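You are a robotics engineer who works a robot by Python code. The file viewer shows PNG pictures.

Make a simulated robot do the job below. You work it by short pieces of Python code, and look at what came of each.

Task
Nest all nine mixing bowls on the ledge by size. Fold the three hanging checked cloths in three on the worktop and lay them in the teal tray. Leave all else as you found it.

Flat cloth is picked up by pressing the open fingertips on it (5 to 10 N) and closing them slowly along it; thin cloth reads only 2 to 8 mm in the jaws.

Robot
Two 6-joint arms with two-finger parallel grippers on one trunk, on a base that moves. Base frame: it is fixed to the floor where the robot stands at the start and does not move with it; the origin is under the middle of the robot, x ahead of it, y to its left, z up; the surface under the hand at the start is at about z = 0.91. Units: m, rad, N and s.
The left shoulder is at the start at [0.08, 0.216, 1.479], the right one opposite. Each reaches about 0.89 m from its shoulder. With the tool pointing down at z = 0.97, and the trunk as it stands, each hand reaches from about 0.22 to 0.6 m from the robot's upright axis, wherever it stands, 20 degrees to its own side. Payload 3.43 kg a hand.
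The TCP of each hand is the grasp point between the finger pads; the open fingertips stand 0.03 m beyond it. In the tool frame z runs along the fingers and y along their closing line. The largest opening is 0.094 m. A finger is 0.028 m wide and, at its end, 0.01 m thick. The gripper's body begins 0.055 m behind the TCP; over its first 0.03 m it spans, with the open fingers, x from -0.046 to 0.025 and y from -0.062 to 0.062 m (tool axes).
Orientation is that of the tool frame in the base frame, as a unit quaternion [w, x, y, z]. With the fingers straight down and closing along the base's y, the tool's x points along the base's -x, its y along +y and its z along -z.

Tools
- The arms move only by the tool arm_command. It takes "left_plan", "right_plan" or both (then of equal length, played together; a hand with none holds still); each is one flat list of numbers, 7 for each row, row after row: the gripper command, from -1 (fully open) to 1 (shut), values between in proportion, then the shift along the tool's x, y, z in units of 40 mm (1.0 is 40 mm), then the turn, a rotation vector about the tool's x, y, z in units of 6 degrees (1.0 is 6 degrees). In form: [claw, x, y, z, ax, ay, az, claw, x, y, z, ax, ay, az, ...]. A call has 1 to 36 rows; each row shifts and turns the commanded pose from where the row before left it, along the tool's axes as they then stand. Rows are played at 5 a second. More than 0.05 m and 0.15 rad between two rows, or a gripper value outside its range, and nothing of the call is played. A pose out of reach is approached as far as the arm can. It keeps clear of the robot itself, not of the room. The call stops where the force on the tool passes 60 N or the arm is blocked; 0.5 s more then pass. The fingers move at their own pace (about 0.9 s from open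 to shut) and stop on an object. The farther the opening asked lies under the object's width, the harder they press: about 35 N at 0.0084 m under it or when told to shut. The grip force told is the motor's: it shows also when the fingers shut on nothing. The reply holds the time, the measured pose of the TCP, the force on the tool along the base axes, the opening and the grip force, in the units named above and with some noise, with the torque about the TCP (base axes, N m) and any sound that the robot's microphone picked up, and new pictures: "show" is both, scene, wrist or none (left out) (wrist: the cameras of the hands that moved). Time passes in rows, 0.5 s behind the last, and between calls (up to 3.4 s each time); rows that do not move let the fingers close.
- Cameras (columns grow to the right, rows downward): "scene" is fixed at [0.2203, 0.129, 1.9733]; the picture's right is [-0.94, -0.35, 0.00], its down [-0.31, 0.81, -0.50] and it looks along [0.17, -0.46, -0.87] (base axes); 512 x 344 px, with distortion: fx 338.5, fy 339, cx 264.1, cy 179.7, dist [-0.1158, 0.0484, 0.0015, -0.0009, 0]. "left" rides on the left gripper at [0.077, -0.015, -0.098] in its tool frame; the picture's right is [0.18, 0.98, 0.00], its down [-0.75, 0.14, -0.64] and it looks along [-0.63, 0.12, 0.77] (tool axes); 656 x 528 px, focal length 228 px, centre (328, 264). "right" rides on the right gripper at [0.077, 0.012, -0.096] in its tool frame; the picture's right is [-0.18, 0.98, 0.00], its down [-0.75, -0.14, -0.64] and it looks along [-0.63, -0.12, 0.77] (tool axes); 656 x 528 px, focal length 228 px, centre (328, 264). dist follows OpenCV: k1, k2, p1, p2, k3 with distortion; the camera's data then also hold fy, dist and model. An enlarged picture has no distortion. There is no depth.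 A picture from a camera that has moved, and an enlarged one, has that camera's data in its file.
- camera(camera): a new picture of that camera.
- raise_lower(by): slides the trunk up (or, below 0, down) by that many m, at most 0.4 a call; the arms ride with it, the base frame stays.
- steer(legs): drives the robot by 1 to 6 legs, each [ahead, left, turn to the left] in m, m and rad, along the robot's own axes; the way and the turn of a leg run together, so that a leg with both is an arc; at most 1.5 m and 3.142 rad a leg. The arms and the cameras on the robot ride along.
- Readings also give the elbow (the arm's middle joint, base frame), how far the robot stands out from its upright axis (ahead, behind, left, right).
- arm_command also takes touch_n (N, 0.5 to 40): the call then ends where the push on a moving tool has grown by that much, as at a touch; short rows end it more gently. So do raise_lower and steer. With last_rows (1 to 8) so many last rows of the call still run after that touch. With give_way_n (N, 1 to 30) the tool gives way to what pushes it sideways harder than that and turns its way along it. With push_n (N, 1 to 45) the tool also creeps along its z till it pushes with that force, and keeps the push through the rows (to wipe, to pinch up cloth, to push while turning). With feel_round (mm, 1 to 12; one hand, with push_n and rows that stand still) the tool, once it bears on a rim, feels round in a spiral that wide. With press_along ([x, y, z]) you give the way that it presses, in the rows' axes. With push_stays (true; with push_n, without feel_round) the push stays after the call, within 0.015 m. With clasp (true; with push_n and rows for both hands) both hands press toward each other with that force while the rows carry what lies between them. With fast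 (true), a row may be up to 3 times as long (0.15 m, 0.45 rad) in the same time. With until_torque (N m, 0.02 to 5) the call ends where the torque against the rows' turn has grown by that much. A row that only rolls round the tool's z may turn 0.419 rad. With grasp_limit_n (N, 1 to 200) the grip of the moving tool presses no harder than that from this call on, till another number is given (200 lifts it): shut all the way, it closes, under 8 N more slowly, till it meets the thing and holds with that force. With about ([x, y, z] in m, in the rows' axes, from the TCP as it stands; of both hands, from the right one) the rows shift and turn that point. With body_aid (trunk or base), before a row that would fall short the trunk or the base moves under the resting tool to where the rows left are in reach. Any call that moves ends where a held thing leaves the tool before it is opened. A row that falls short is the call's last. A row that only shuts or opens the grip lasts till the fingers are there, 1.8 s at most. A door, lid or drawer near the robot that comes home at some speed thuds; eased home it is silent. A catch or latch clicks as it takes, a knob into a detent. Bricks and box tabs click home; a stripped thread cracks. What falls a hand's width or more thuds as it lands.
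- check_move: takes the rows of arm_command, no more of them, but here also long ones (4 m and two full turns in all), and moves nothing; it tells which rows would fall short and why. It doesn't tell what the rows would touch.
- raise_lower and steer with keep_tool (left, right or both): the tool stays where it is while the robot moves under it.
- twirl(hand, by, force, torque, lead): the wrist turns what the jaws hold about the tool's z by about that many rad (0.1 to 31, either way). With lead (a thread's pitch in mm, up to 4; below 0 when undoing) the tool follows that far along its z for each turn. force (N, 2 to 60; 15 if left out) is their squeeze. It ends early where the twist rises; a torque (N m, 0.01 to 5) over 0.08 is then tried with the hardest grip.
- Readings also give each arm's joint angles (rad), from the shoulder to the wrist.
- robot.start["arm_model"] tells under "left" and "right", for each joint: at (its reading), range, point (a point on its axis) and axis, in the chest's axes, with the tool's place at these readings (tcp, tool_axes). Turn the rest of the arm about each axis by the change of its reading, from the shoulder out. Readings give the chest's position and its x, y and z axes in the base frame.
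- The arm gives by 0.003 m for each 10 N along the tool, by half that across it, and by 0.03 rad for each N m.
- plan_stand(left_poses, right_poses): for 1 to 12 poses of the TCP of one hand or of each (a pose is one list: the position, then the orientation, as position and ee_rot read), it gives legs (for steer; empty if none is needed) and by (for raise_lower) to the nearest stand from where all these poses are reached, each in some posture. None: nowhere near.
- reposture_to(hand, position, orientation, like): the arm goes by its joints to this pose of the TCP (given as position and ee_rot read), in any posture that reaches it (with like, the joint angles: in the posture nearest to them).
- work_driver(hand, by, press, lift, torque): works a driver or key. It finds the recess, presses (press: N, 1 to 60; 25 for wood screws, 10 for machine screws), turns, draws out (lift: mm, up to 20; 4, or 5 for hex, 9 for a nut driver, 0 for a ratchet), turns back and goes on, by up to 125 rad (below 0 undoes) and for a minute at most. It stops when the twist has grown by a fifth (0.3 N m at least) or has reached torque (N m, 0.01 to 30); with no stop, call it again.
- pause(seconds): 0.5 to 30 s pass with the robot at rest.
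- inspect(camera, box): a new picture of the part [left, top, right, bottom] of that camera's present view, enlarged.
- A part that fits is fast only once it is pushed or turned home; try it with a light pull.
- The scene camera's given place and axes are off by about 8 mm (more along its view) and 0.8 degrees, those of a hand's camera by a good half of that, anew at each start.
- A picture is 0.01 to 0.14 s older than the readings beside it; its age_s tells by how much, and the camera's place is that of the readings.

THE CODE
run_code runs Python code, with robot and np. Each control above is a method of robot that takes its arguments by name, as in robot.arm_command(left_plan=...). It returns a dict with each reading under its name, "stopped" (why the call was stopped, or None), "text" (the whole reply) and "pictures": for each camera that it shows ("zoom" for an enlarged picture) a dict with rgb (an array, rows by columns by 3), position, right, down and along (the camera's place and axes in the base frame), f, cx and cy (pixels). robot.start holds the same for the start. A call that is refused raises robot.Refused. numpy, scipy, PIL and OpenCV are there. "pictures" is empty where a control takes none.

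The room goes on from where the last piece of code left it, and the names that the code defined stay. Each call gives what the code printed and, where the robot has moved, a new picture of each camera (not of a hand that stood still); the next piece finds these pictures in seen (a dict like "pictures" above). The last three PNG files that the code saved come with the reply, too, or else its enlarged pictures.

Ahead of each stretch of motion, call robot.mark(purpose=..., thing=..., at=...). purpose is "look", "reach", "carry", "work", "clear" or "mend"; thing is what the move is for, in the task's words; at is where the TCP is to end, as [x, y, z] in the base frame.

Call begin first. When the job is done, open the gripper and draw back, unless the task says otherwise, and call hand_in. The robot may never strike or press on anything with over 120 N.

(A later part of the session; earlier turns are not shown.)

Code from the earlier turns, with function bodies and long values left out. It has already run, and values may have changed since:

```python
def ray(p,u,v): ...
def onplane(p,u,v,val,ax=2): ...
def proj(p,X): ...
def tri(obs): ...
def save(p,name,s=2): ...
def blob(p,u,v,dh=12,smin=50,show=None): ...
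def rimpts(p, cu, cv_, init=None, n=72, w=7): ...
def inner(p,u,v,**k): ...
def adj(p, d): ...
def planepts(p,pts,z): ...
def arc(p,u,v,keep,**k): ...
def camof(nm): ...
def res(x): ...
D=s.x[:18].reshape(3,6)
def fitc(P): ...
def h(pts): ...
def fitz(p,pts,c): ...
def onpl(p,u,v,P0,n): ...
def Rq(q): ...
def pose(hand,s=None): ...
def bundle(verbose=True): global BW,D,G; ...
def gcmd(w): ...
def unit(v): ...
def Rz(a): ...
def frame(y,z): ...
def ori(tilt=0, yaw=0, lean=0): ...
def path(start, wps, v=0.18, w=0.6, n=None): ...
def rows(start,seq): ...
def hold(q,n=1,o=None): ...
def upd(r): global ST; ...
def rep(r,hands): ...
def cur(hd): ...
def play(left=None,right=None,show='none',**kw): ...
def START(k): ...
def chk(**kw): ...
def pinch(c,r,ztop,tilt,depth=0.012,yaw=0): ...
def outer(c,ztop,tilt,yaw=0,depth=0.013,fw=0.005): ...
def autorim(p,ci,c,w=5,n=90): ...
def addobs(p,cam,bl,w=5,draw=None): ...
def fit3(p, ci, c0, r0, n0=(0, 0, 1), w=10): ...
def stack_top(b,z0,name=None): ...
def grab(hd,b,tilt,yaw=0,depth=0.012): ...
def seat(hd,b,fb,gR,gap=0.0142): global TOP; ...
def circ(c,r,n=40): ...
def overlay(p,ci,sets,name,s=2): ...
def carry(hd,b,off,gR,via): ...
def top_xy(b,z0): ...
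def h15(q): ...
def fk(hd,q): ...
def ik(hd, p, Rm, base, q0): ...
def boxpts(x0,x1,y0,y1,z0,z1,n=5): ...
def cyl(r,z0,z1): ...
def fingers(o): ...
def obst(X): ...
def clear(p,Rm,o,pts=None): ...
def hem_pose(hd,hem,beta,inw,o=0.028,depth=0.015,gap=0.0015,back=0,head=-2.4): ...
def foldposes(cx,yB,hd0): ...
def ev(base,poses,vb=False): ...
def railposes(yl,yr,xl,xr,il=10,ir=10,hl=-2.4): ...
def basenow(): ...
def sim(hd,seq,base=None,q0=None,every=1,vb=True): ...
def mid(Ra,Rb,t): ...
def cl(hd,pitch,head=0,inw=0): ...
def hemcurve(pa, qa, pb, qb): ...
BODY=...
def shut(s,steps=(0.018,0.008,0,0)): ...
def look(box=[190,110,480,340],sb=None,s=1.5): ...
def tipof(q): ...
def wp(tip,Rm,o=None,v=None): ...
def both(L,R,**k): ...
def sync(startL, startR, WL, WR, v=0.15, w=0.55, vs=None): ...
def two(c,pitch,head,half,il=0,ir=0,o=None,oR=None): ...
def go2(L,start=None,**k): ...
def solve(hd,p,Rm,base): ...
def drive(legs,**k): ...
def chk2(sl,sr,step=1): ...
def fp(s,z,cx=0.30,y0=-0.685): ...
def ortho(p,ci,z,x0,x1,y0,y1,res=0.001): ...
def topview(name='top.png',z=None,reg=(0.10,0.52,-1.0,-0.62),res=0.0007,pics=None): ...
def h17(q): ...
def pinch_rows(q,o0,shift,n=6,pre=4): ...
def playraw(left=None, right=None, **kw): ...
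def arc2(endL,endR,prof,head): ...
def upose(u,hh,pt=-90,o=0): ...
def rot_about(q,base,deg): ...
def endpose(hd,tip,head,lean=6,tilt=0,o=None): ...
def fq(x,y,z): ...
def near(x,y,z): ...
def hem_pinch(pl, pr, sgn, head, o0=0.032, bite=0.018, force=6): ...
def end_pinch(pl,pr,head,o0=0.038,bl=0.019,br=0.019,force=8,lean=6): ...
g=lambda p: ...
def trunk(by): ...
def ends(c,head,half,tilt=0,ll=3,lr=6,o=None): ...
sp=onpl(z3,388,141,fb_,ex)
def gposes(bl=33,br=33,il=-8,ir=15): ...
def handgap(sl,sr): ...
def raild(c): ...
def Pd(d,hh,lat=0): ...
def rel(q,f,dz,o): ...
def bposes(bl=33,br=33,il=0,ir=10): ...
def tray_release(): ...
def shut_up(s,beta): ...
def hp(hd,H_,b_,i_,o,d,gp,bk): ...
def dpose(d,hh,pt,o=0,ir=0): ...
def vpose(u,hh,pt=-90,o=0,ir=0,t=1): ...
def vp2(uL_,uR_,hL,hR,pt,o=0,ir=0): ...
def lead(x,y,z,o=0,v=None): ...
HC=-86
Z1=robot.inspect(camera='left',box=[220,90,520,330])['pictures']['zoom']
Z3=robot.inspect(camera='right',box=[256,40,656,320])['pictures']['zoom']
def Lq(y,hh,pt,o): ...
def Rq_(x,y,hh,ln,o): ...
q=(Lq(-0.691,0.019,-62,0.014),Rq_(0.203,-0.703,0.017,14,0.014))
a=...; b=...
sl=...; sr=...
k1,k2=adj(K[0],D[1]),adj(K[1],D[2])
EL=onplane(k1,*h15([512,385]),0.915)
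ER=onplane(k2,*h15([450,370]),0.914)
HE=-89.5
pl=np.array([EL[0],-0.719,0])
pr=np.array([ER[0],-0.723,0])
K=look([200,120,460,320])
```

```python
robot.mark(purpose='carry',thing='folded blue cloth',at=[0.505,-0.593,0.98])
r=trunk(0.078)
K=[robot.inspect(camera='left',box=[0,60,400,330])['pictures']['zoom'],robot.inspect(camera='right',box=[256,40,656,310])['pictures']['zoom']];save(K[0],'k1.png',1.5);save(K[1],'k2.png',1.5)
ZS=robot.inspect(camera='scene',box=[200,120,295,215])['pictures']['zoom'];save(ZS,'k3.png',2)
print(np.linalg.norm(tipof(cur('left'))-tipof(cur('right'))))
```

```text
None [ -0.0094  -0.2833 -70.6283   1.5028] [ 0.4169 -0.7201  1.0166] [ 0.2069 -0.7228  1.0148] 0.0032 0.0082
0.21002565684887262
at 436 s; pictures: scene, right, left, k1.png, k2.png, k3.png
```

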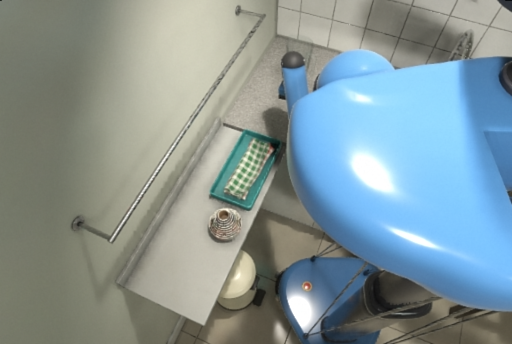

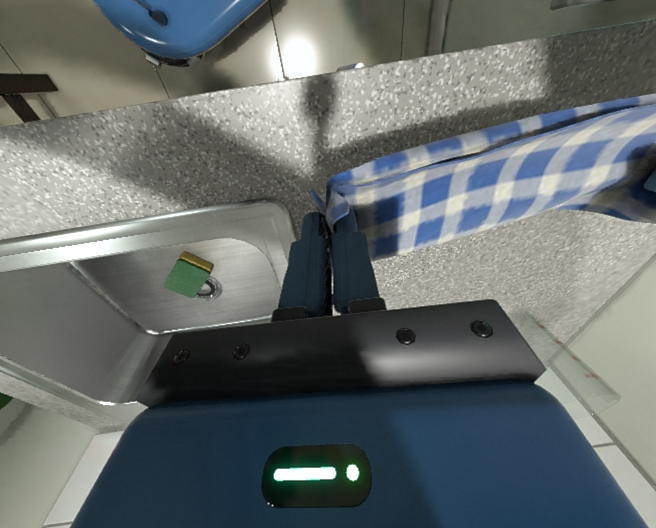

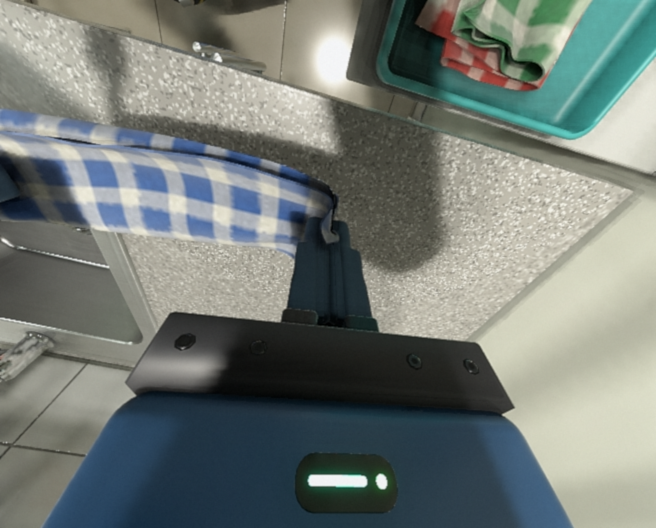

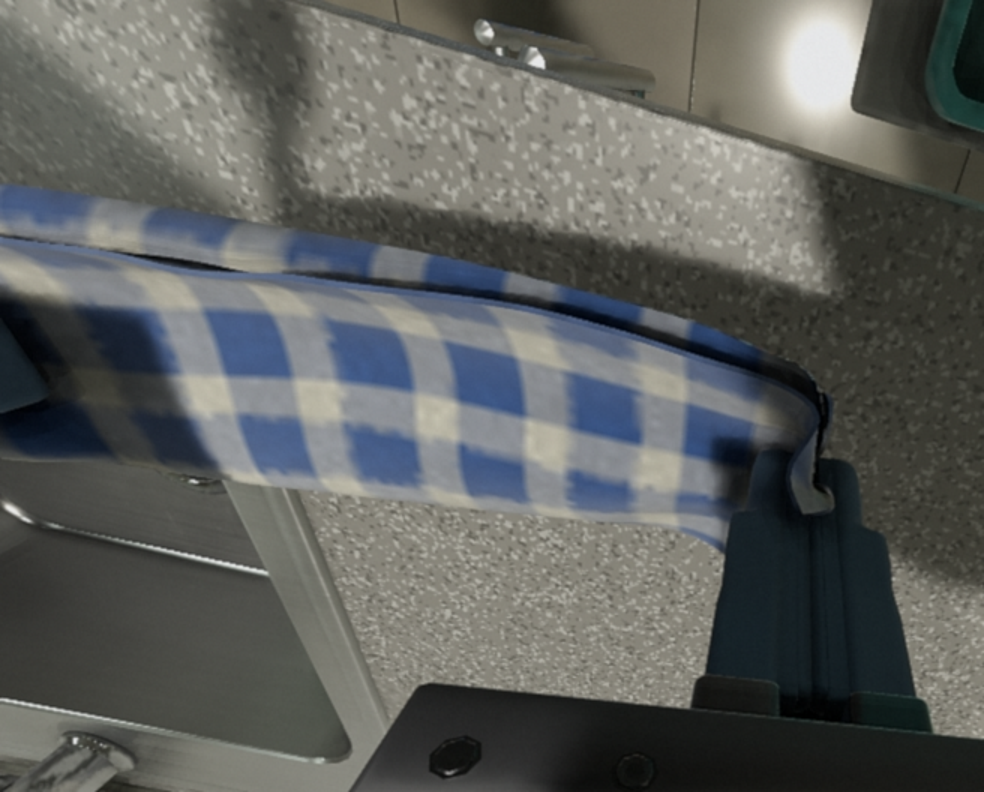

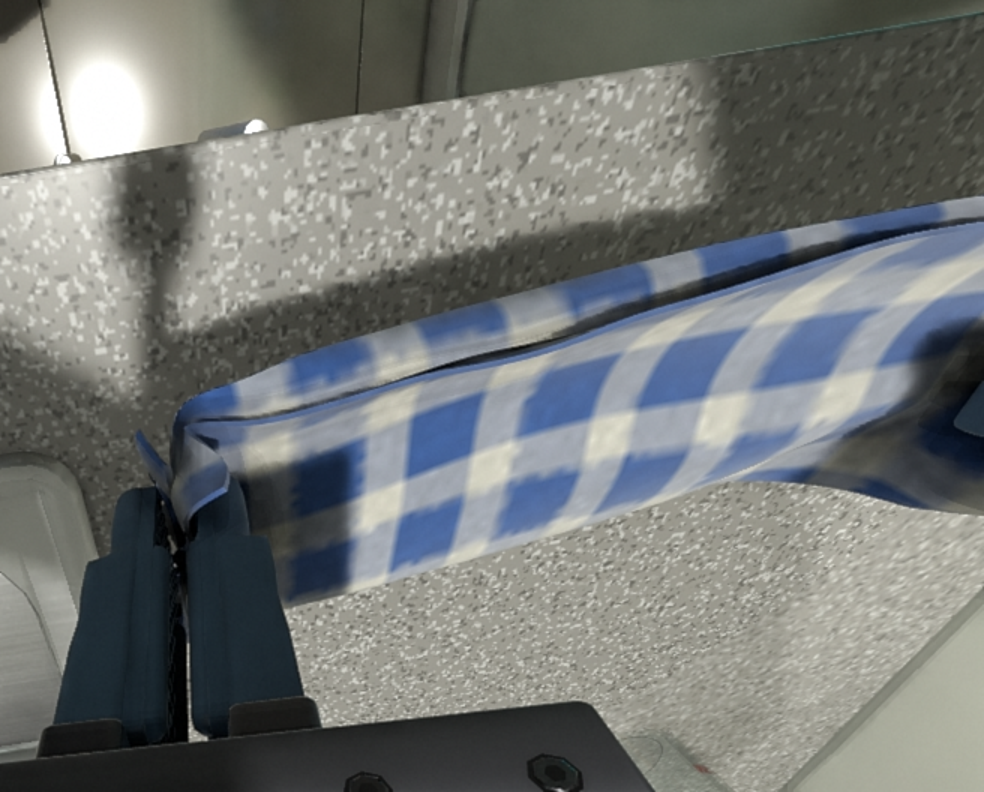

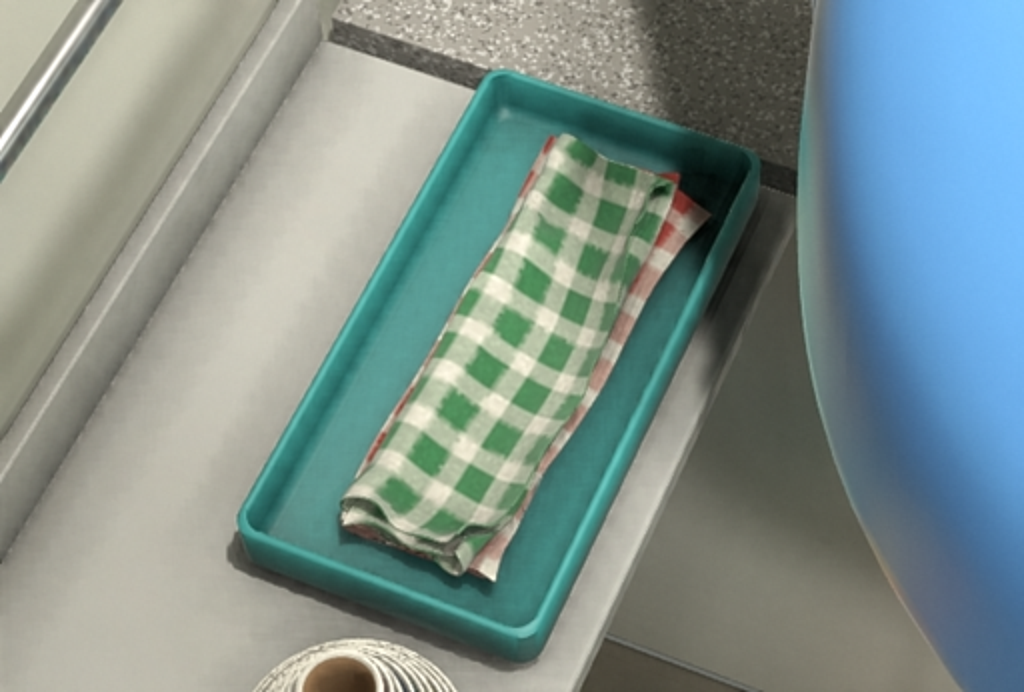

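```python
B0=basenow();HT=-22;dturn=HT-B0[2]
tgt=ends((0.50,-0.50,1.025),-10,0.1062,8,5,5)
pre=[rot_about(q,B0,-dturn) for q in tgt];print(tipof(pre[0]),tipof(pre[1]))
c0=(tipof(cur('left'))+tipof(cur('right')))/2;c1=(tipof(pre[0])+tipof(pre[1]))/2
sl,sr=go2([ends((c0+c1)/2,(-89.3-10-dturn)/2,0.1058,4,5,5),tuple(pre)],v=0.11,w=0.45)
ql=sim('left',sl,vb=False);qr=sim('right',sr,vb=False)
print([round(float(np.linalg.norm(tipof(a)-tipof(b))),3) for a,b in zip(sl,sr)])
X=np.vstack([BODY,fingers(0.003)])@sr[-1][1].T+sr[-1][0];dmin=np.linalg.norm(X[:,:2]-sp[:2],axis=1).min();print(dmin)
assert dmin>0.05 and chk2(sl,sr)
robot.mark(purpose='carry',thing='folded blue cloth',at=[0.505,-0.593,0.975])
r=play(left=sl,right=sr)
assert not r['stopped']
r=drive([[0,0,np.radians(dturn)]])
```

```text
[ 0.2553 -0.7535  1.025 ] [ 0.074  -0.8641  1.025 ]
left 10 rows; margin 0.07 step 0.11 err 0.000 {} q end [-0.26  0.25  1.74  0.02 -1.83  0.48]
right 10 rows; margin 0.16 step 0.11 err 0.000 {} q end [-0.16  0.37  1.57  0.1  -1.8  -0.02]
[0.21, 0.211, 0.211, 0.211, 0.212, 0.212, 0.212, 0.212, 0.212, 0.212]
0.15338612318186068
every row is in reach
left p [ 0.255  -0.7478  1.0551] err [-0.3753  0.7997  0.505 ] rot err 0.010 open 0.0032 grip 35.1 F [0.0, 0.6, -0.6] T [-0.52, 0.51, -0.05]
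right p [ 0.0696 -0.862   1.0548] err [-0.005  -0.1316  0.205 ] rot err 0.005 open 0.0082 grip 28.8 F [0.8, -1.0, 0.9] T [0.33, -0.16, 0.13]
stopped None ["left joints allow a turn about the tool's z of: [3.491, -2.443]", "right joints allow a turn about the tool's z of: [2.967, -2.967]"]
None [-0.0103, -0.2869, -0.4] [ -0.0092  -0.2842 -23.0474   1.5028] [ 0.5121 -0.402   1.0547] [ 0.4711 -0.6158  1.0548] 0.003 0.0078
['stands out: [0.61, 0.39, 0.37, 0.33]']
at 441 s; pictures: scene, right, left
```

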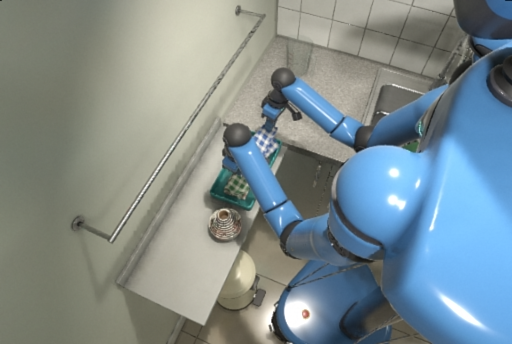

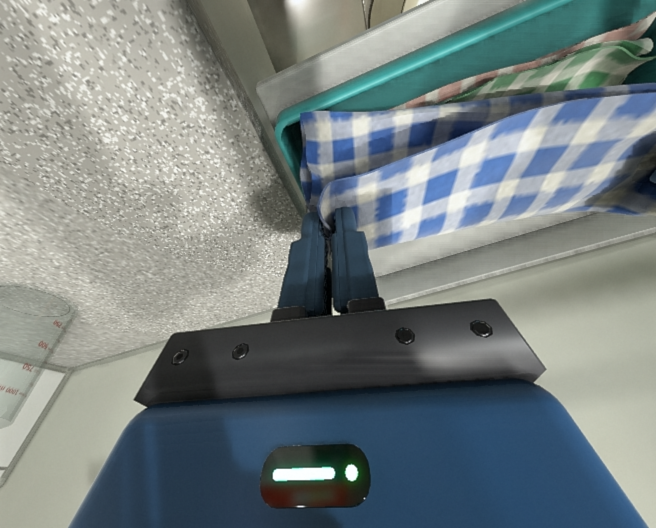

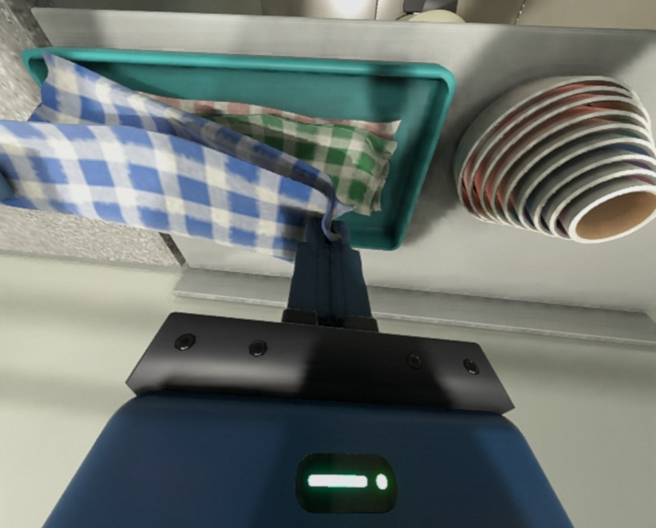

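```python
K=[robot.inspect(camera='left',box=[0,30,400,300])['pictures']['zoom'],robot.inspect(camera='right',box=[256,40,656,310])['pictures']['zoom']];save(g(K[0]),'k1.png',1.5);save(g(K[1]),'k2.png',1.5)
ZS=robot.inspect(camera='scene',box=[220,110,300,190])['pictures']['zoom'];save(g(ZS),'k3.png',2)
```

```text
at 441 s; pictures: k1.png, k2.png, k3.png
```

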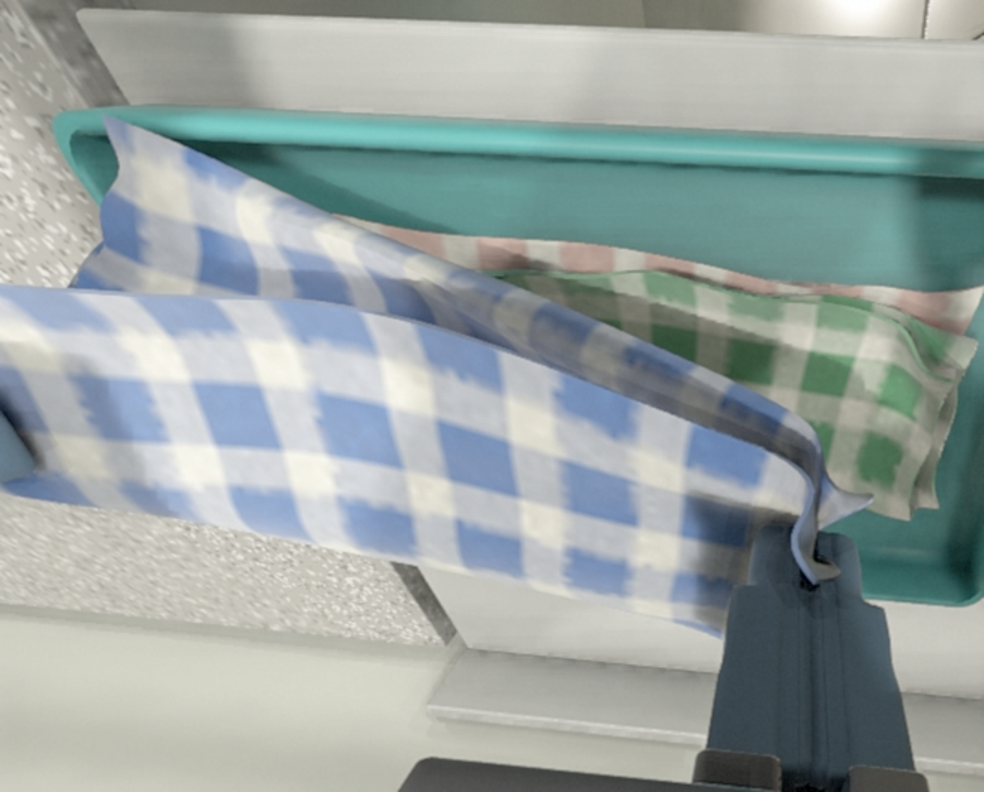

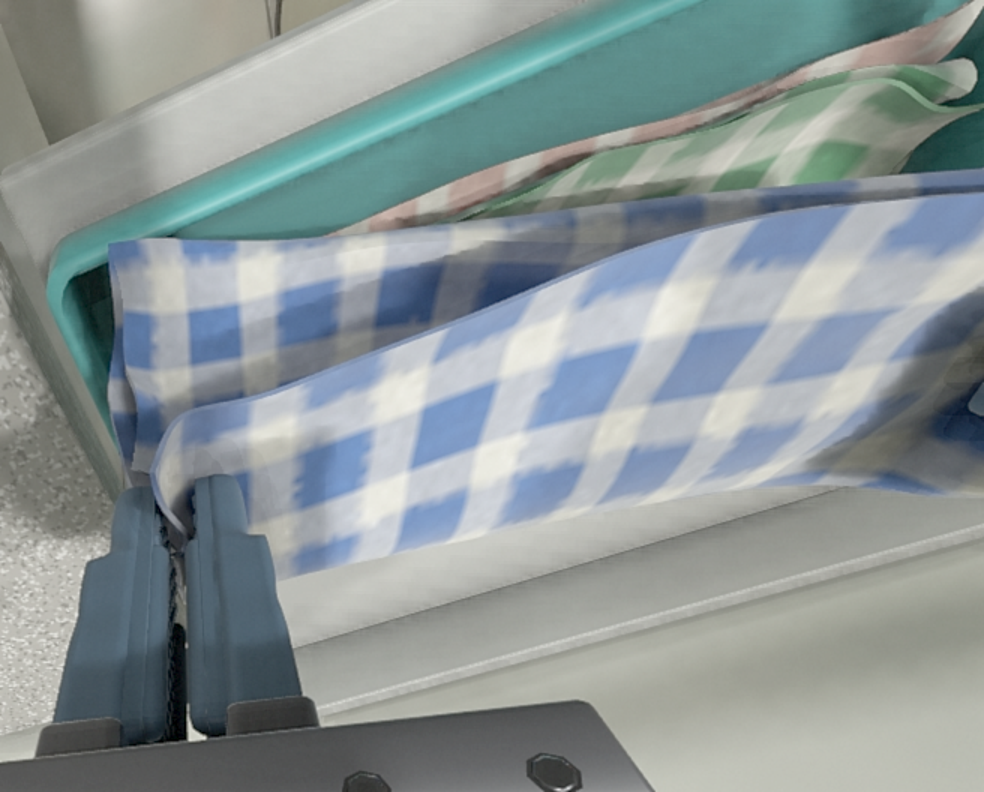

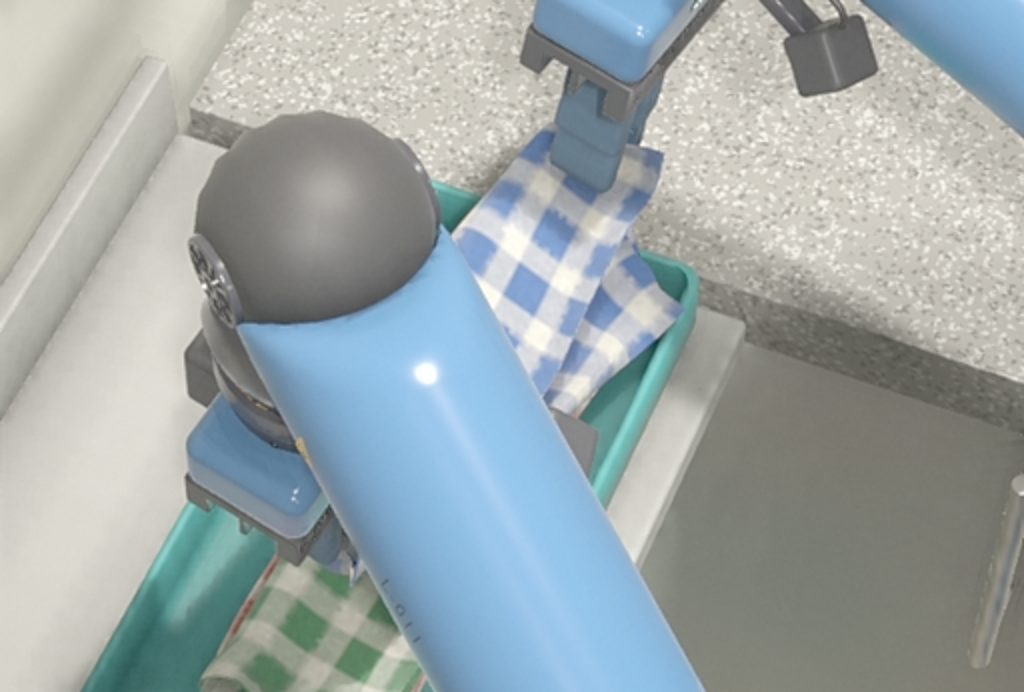

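```python
k1,k2,k3=adj(K[0],D[1]),adj(K[1],D[2]),adj(ZS,D[0])
print('first-fold corner',tri([(k1,*h15([105,115])),(k2,*h15([110,241])),(k3,*h([683,306]))]))
print('inner hem corner',tri([(k2,*h15([135,470])),(k3,*h([632,240]))]))
print('top corner',tri([(k2,*h15([180,535])),(k3,*h([664,152]))]))
print('first fold');hemcurve(k2,h15([[230,239],[370,234],[480,220],[620,205],[780,186],[930,172]]),k1,h15([[105,115],[200,155],[335,215],[480,275],[600,325],[700,368],[790,412]]))
print(tipof(cur('left')),tipof(cur('right')))
```

```text
first-fold corner (array([ 0.4294, -0.6103,  0.9454]), [0.0005221656973029656, 0.0004170022753213168, 0.0008185288937610841])
inner hem corner (array([ 0.4638, -0.6184,  0.9878]), [0.01316146985090932, 0.0131614698509094])
top corner (array([ 0.4432, -0.6059,  1.0599]), [0.005413140641493098, 0.005413140641493059])
first fold
   [ 0.4421 -0.5768  0.9465] 0.0000
   [ 0.4559 -0.5378  0.951 ] 0.0000
   [ 0.4604 -0.5113  0.9625] 0.0000
   [ 0.4674 -0.4798  0.9728] 0.0000
   [ 0.4728 -0.4499  0.9857] 0.0000
   [ 0.4783 -0.4246  0.9959] 0.0000
[ 0.5157 -0.4055  1.0251] [ 0.4756 -0.614   1.0252]
at 441 s; pictures: none, as the robot has not moved
```

```python
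sl,sr=go2([ends((0.499,-0.503,1.034),-9,0.1062,6,4,4),ends((0.5155,-0.485,1.026),-2.2,0.1065,3,3,3),ends((0.515,-0.486,0.975),-2.6,0.1068,0,2,2)],v=0.045)
sim('left',sl,vb=False);sim('right',sr,vb=False)
assert chk2(sl,sr)
robot.mark(purpose='carry',thing='folded blue cloth',at=[0.507,-0.593,0.975])
r=play(left=sl,right=sr)
K=[robot.inspect(camera='left',box=[0,30,400,300])['pictures']['zoom'],robot.inspect(camera='right',box=[256,40,656,310])['pictures']['zoom']];save(g(K[0]),'k1.png',1.5);save(g(K[1]),'k2.png',1.5)
ZS=robot.inspect(camera='scene',box=[220,110,300,190])['pictures']['zoom'];save(g(ZS),'k3.png',2)
```

```text
left 12 rows; margin 0.09 step 0.04 err 0.000 {'tray': 0.037, 'arm-rail': 0.049} q end [-0.2   0.27  1.56  0.03 -1.81  0.56]
right 12 rows; margin 0.16 step 0.06 err 0.000 {'tray': 0.037, 'arm-rail': 0.048} q end [-0.24  0.54  1.15  0.04 -1.69 -0.11]
every row is in reach
left p [ 0.5201 -0.3785  1.005 ] err [ 0.2077 -0.236   0.0183] rot err 0.006 open 0.003 grip 35.4 F [1.5, -1.3, 0.5] T [-0.34, 0.08, 0.04]
right p [ 0.5105 -0.5929  1.0051] err [0.3923 0.836  0.1183] rot err 0.006 open 0.0078 grip 27.0 F [1.1, 0.9, 1.3] T [0.17, 0.07, 0.28]
stopped None ["left joints allow a turn about the tool's z of: [3.491, -2.443]", "right joints allow a turn about the tool's z of: [2.967, -2.793]"]
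at 444 s; pictures: scene, right, left, k1.png, k2.png, k3.png
```

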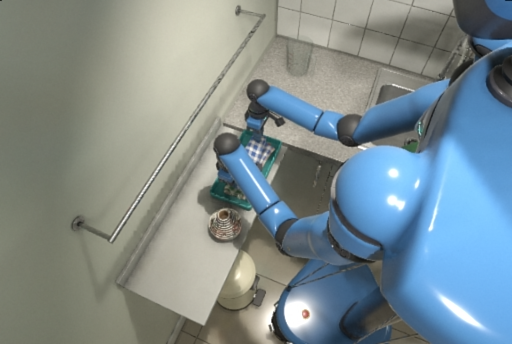

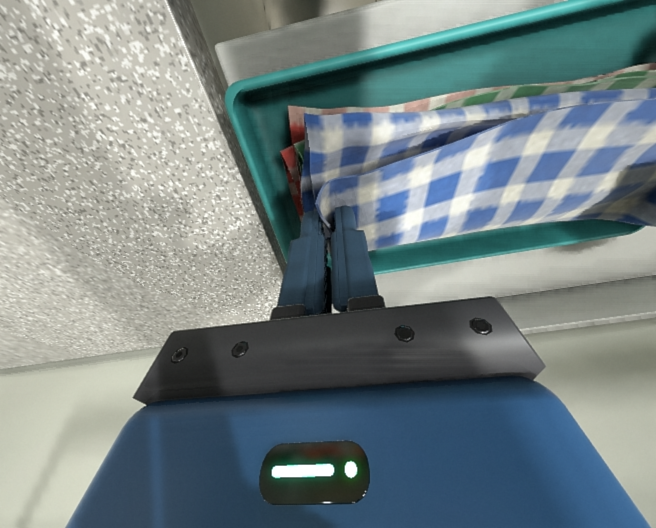

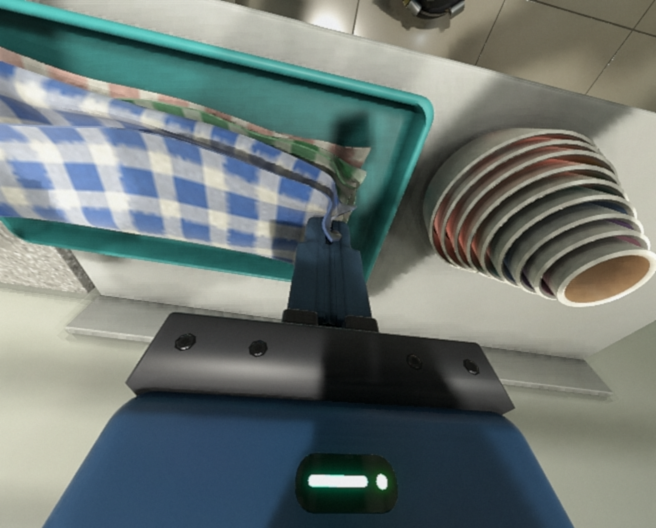

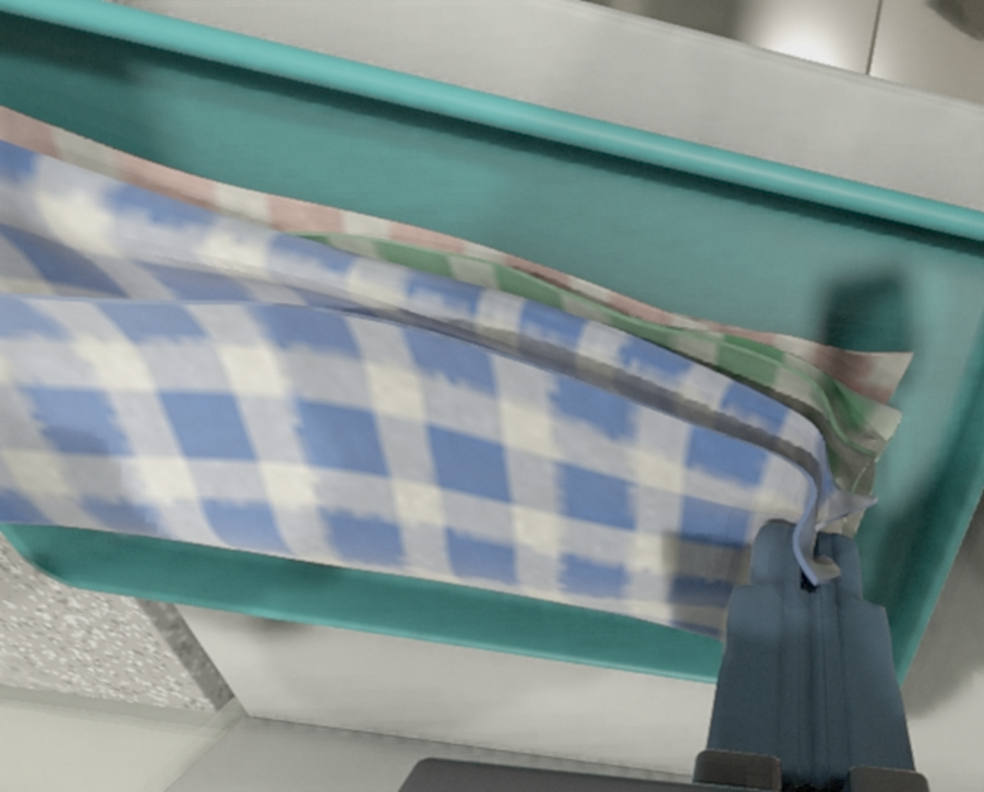

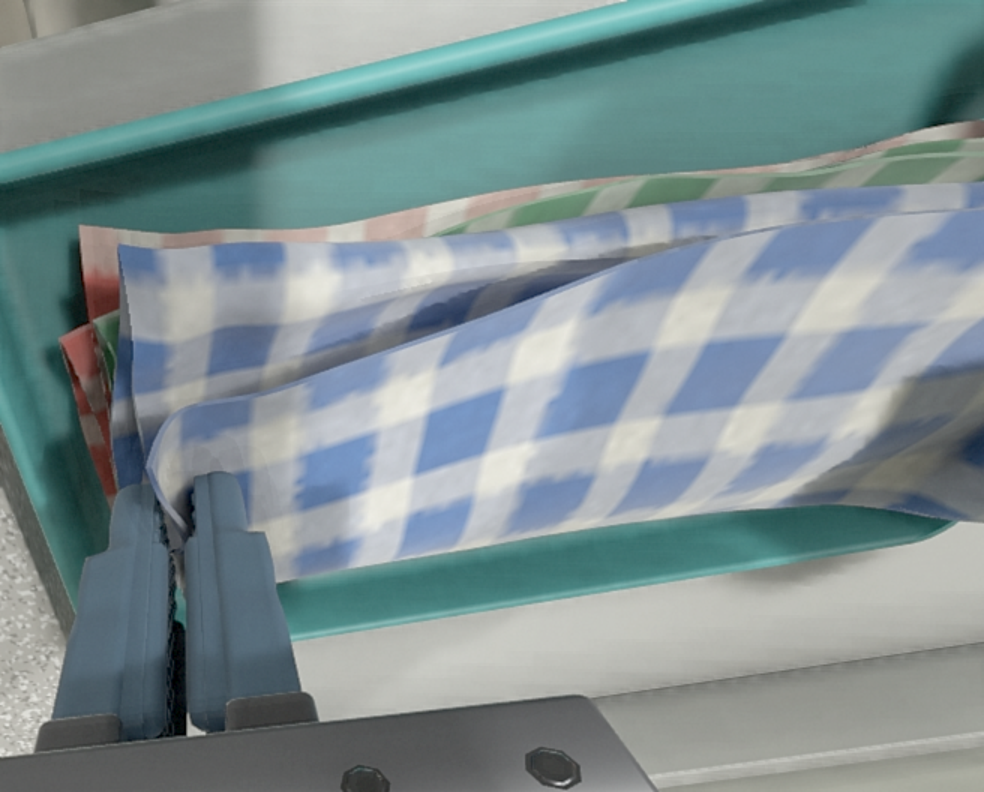

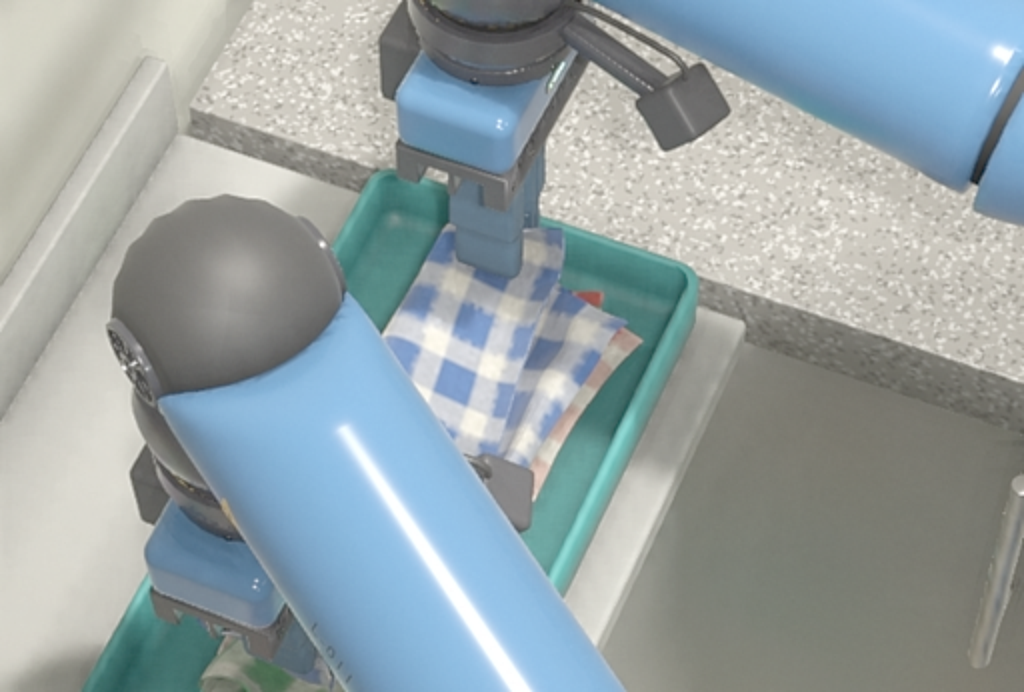

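```python
k2,k3=adj(K[1],D[2]),adj(ZS,D[0])
Cc,res=tri([(k2,*h15([119,244])),(k3,*h([627,320]))]);print(Cc,res)
xr=float(np.clip(Cc[0]+0.044,0.498,0.508));xl=0.517;hh=-np.degrees(np.arctan2(xl-xr,0.2135));print(xr,hh)
sl,sr=go2([ends(((xl+xr)/2,-0.486,0.9445),hh,0.1072,0,0,0)],v=0.035)
assert chk2(sl,sr)
robot.mark(purpose='carry',thing='folded blue cloth',at=list(map(float,sr[-1][0])))
r=play(left=sl,right=sr)
K=[robot.inspect(camera='left',box=[0,30,440,330])['pictures']['zoom'],robot.inspect(camera='right',box=[230,40,656,330])['pictures']['zoom']];save(g(K[0]),'k1.png',1.5);save(g(K[1]),'k2.png',1.5)
ZS=robot.inspect(camera='scene',box=[220,110,300,190])['pictures']['zoom'];save(g(ZS),'k3.png',2)
```

```text
[ 0.4498 -0.5927  0.9495] [0.000220961512357543, 0.00022096151235763517]
0.498 -5.085524706124908
every row is in reach
left p [ 0.5169 -0.3796  0.9747] err [-0.1025 -0.378   0.2   ] rot err 0.006 open 0.003 grip 35.0 F [0.9, -3.5, 0.4] T [-0.35, 0.2, 0.16]
right p [ 0.4988 -0.5924  0.9743] err [ 0.8025  0.378  -0.2   ] rot err 0.003 open 0.0082 grip 28.1 F [1.3, 2.4, 0.1] T [0.41, 0.08, 0.31]
stopped None ["left joints allow a turn about the tool's z of: [3.491, -2.443]", "right joints allow a turn about the tool's z of: [2.967, -2.793]"]
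at 445 s; pictures: scene, right, left, k1.png, k2.png, k3.png
```

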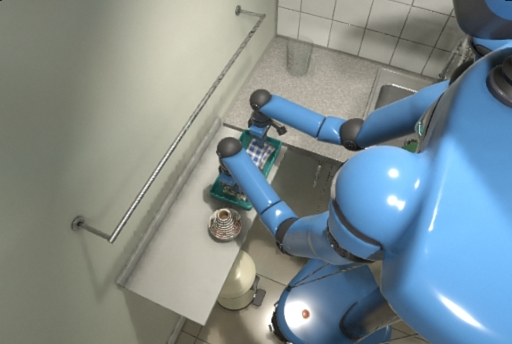

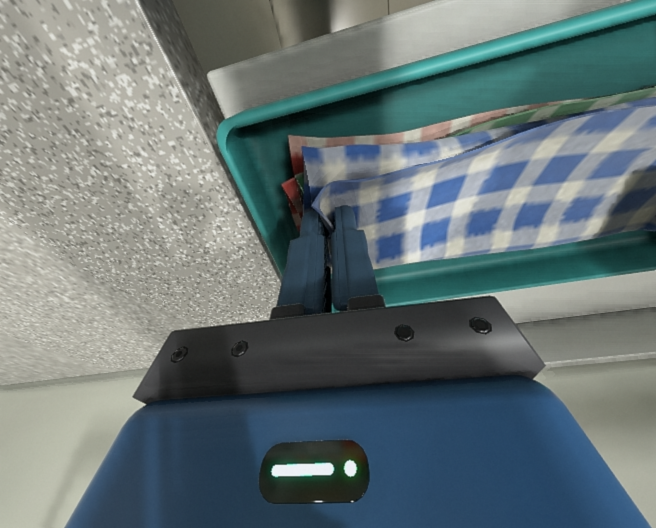

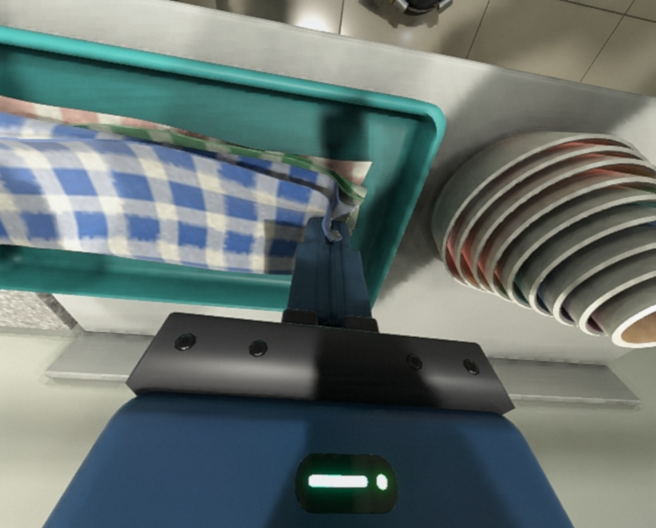

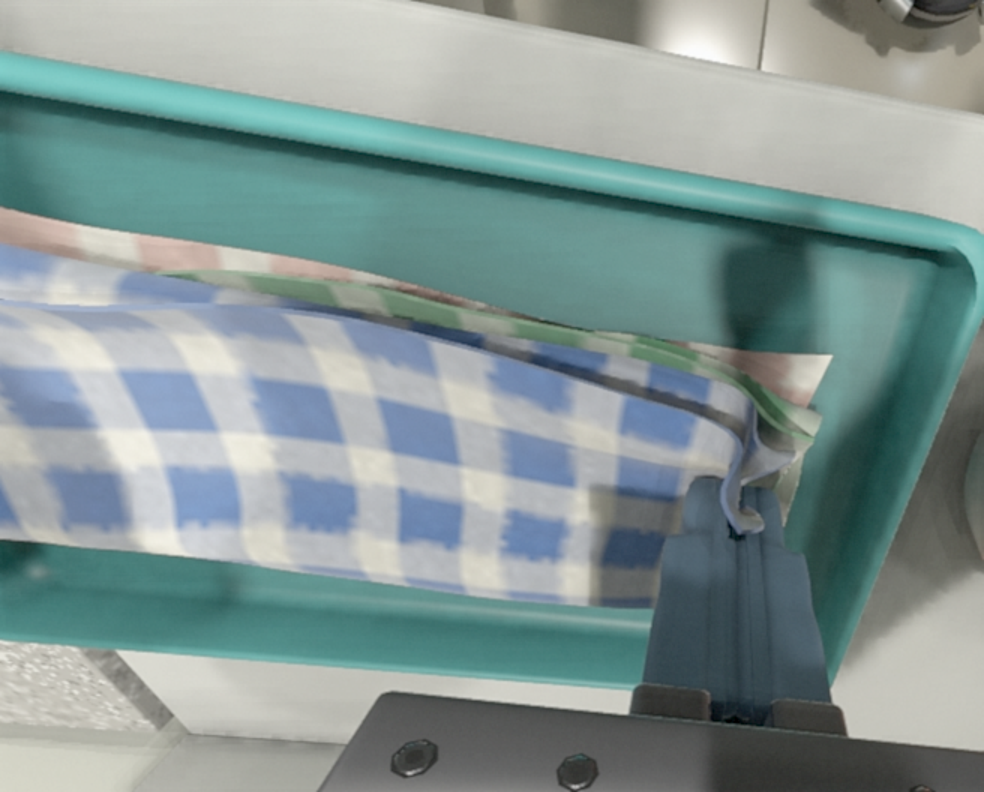

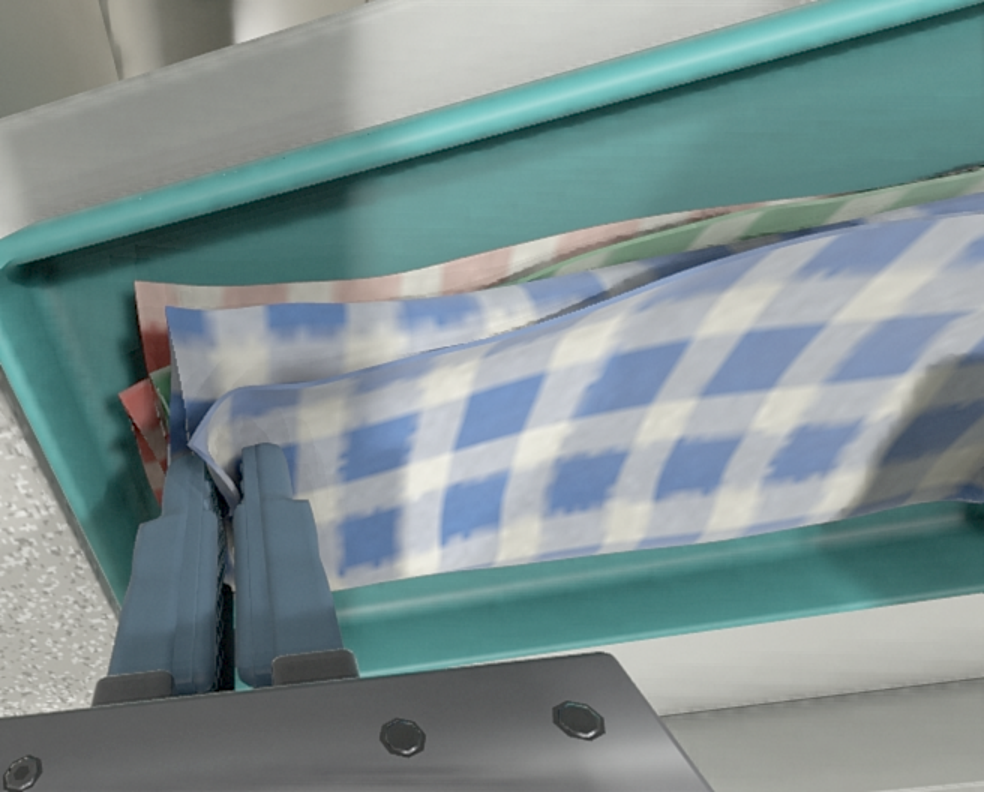

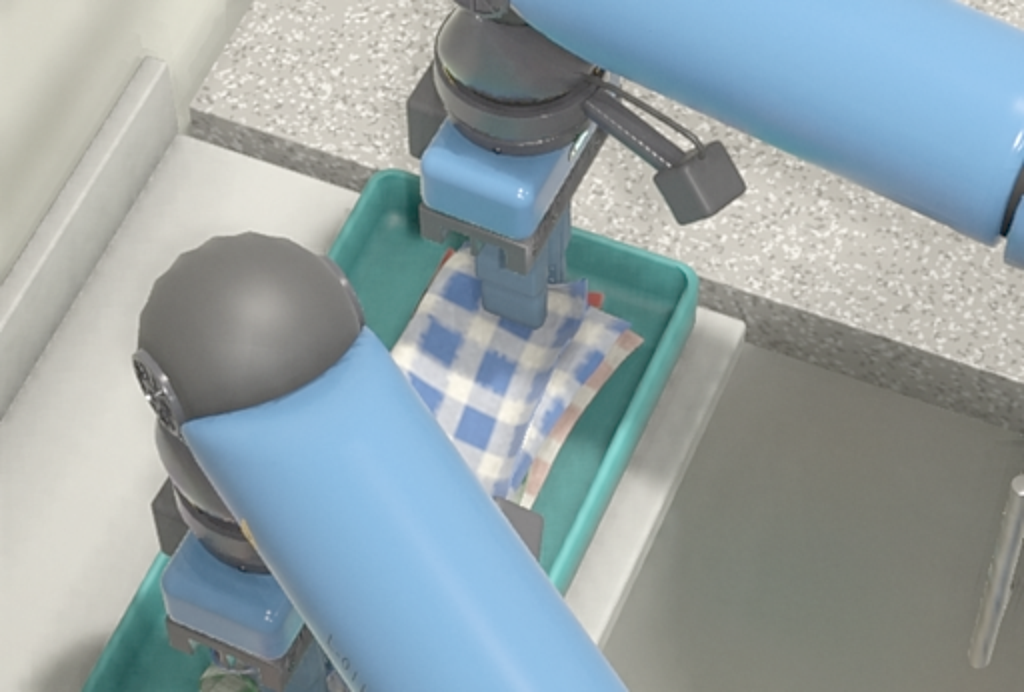

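```python
sl,sr=tray_release()
sim('left',sl,vb=False);sim('right',sr,vb=False)
assert chk2(sl,sr)
robot.mark(purpose='clear',thing='blue checked cloth in the teal tray',at=[float(x) for x in sl[-1][0]])
r=play(left=sl,right=sr)
K=[robot.inspect(camera='left',box=[0,40,400,300])['pictures']['zoom'],robot.inspect(camera='right',box=[256,40,656,300])['pictures']['zoom']];save(g(K[0]),'k1.png',1.5);save(g(K[1]),'k2.png',1.5)
P=topview('k3.png',z=0.938,reg=(0.42,0.62,-0.66,-0.32),res=0.0005)
```

```text
left 11 rows; margin 0.07 step 0.06 err 0.000 {'stack': 0.032, 'rail': 0.048, 'ledge': 0.037, 'tray': 0.007, 'arm-rail': 0.045} q end [-0.16  0.26  1.67  0.   -1.94  0.48]
right 11 rows; margin 0.21 step 0.06 err 0.000 {'ledge': 0.036, 'tray': 0.006, 'top': 0.04} q end [-0.2   0.51  1.28 -0.   -1.79 -0.12]
every row is in reach
left p [ 0.5185 -0.3499  1.0346] err [-0.5239  0.7779 -0.1   ] rot err 0.004 open 0.028 grip 0.0 F [-0.9, 0.2, -0.2] T [0.03, -0.16, 0.17]
right p [ 0.4944 -0.6224  1.0348] err [-2.2761 -1.0779  0.5   ] rot err 0.010 open 0.0282 grip 0.0 F [1.1, -3.0, 0.8] T [0.28, -0.04, -0.01]
stopped None ["left joints allow a turn about the tool's z of: [3.491, -2.443]", "right joints allow a turn about the tool's z of: [3.142, -2.793]"]
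at 448 s; pictures: scene, right, left, k1.png, k2.png, k3.png
```

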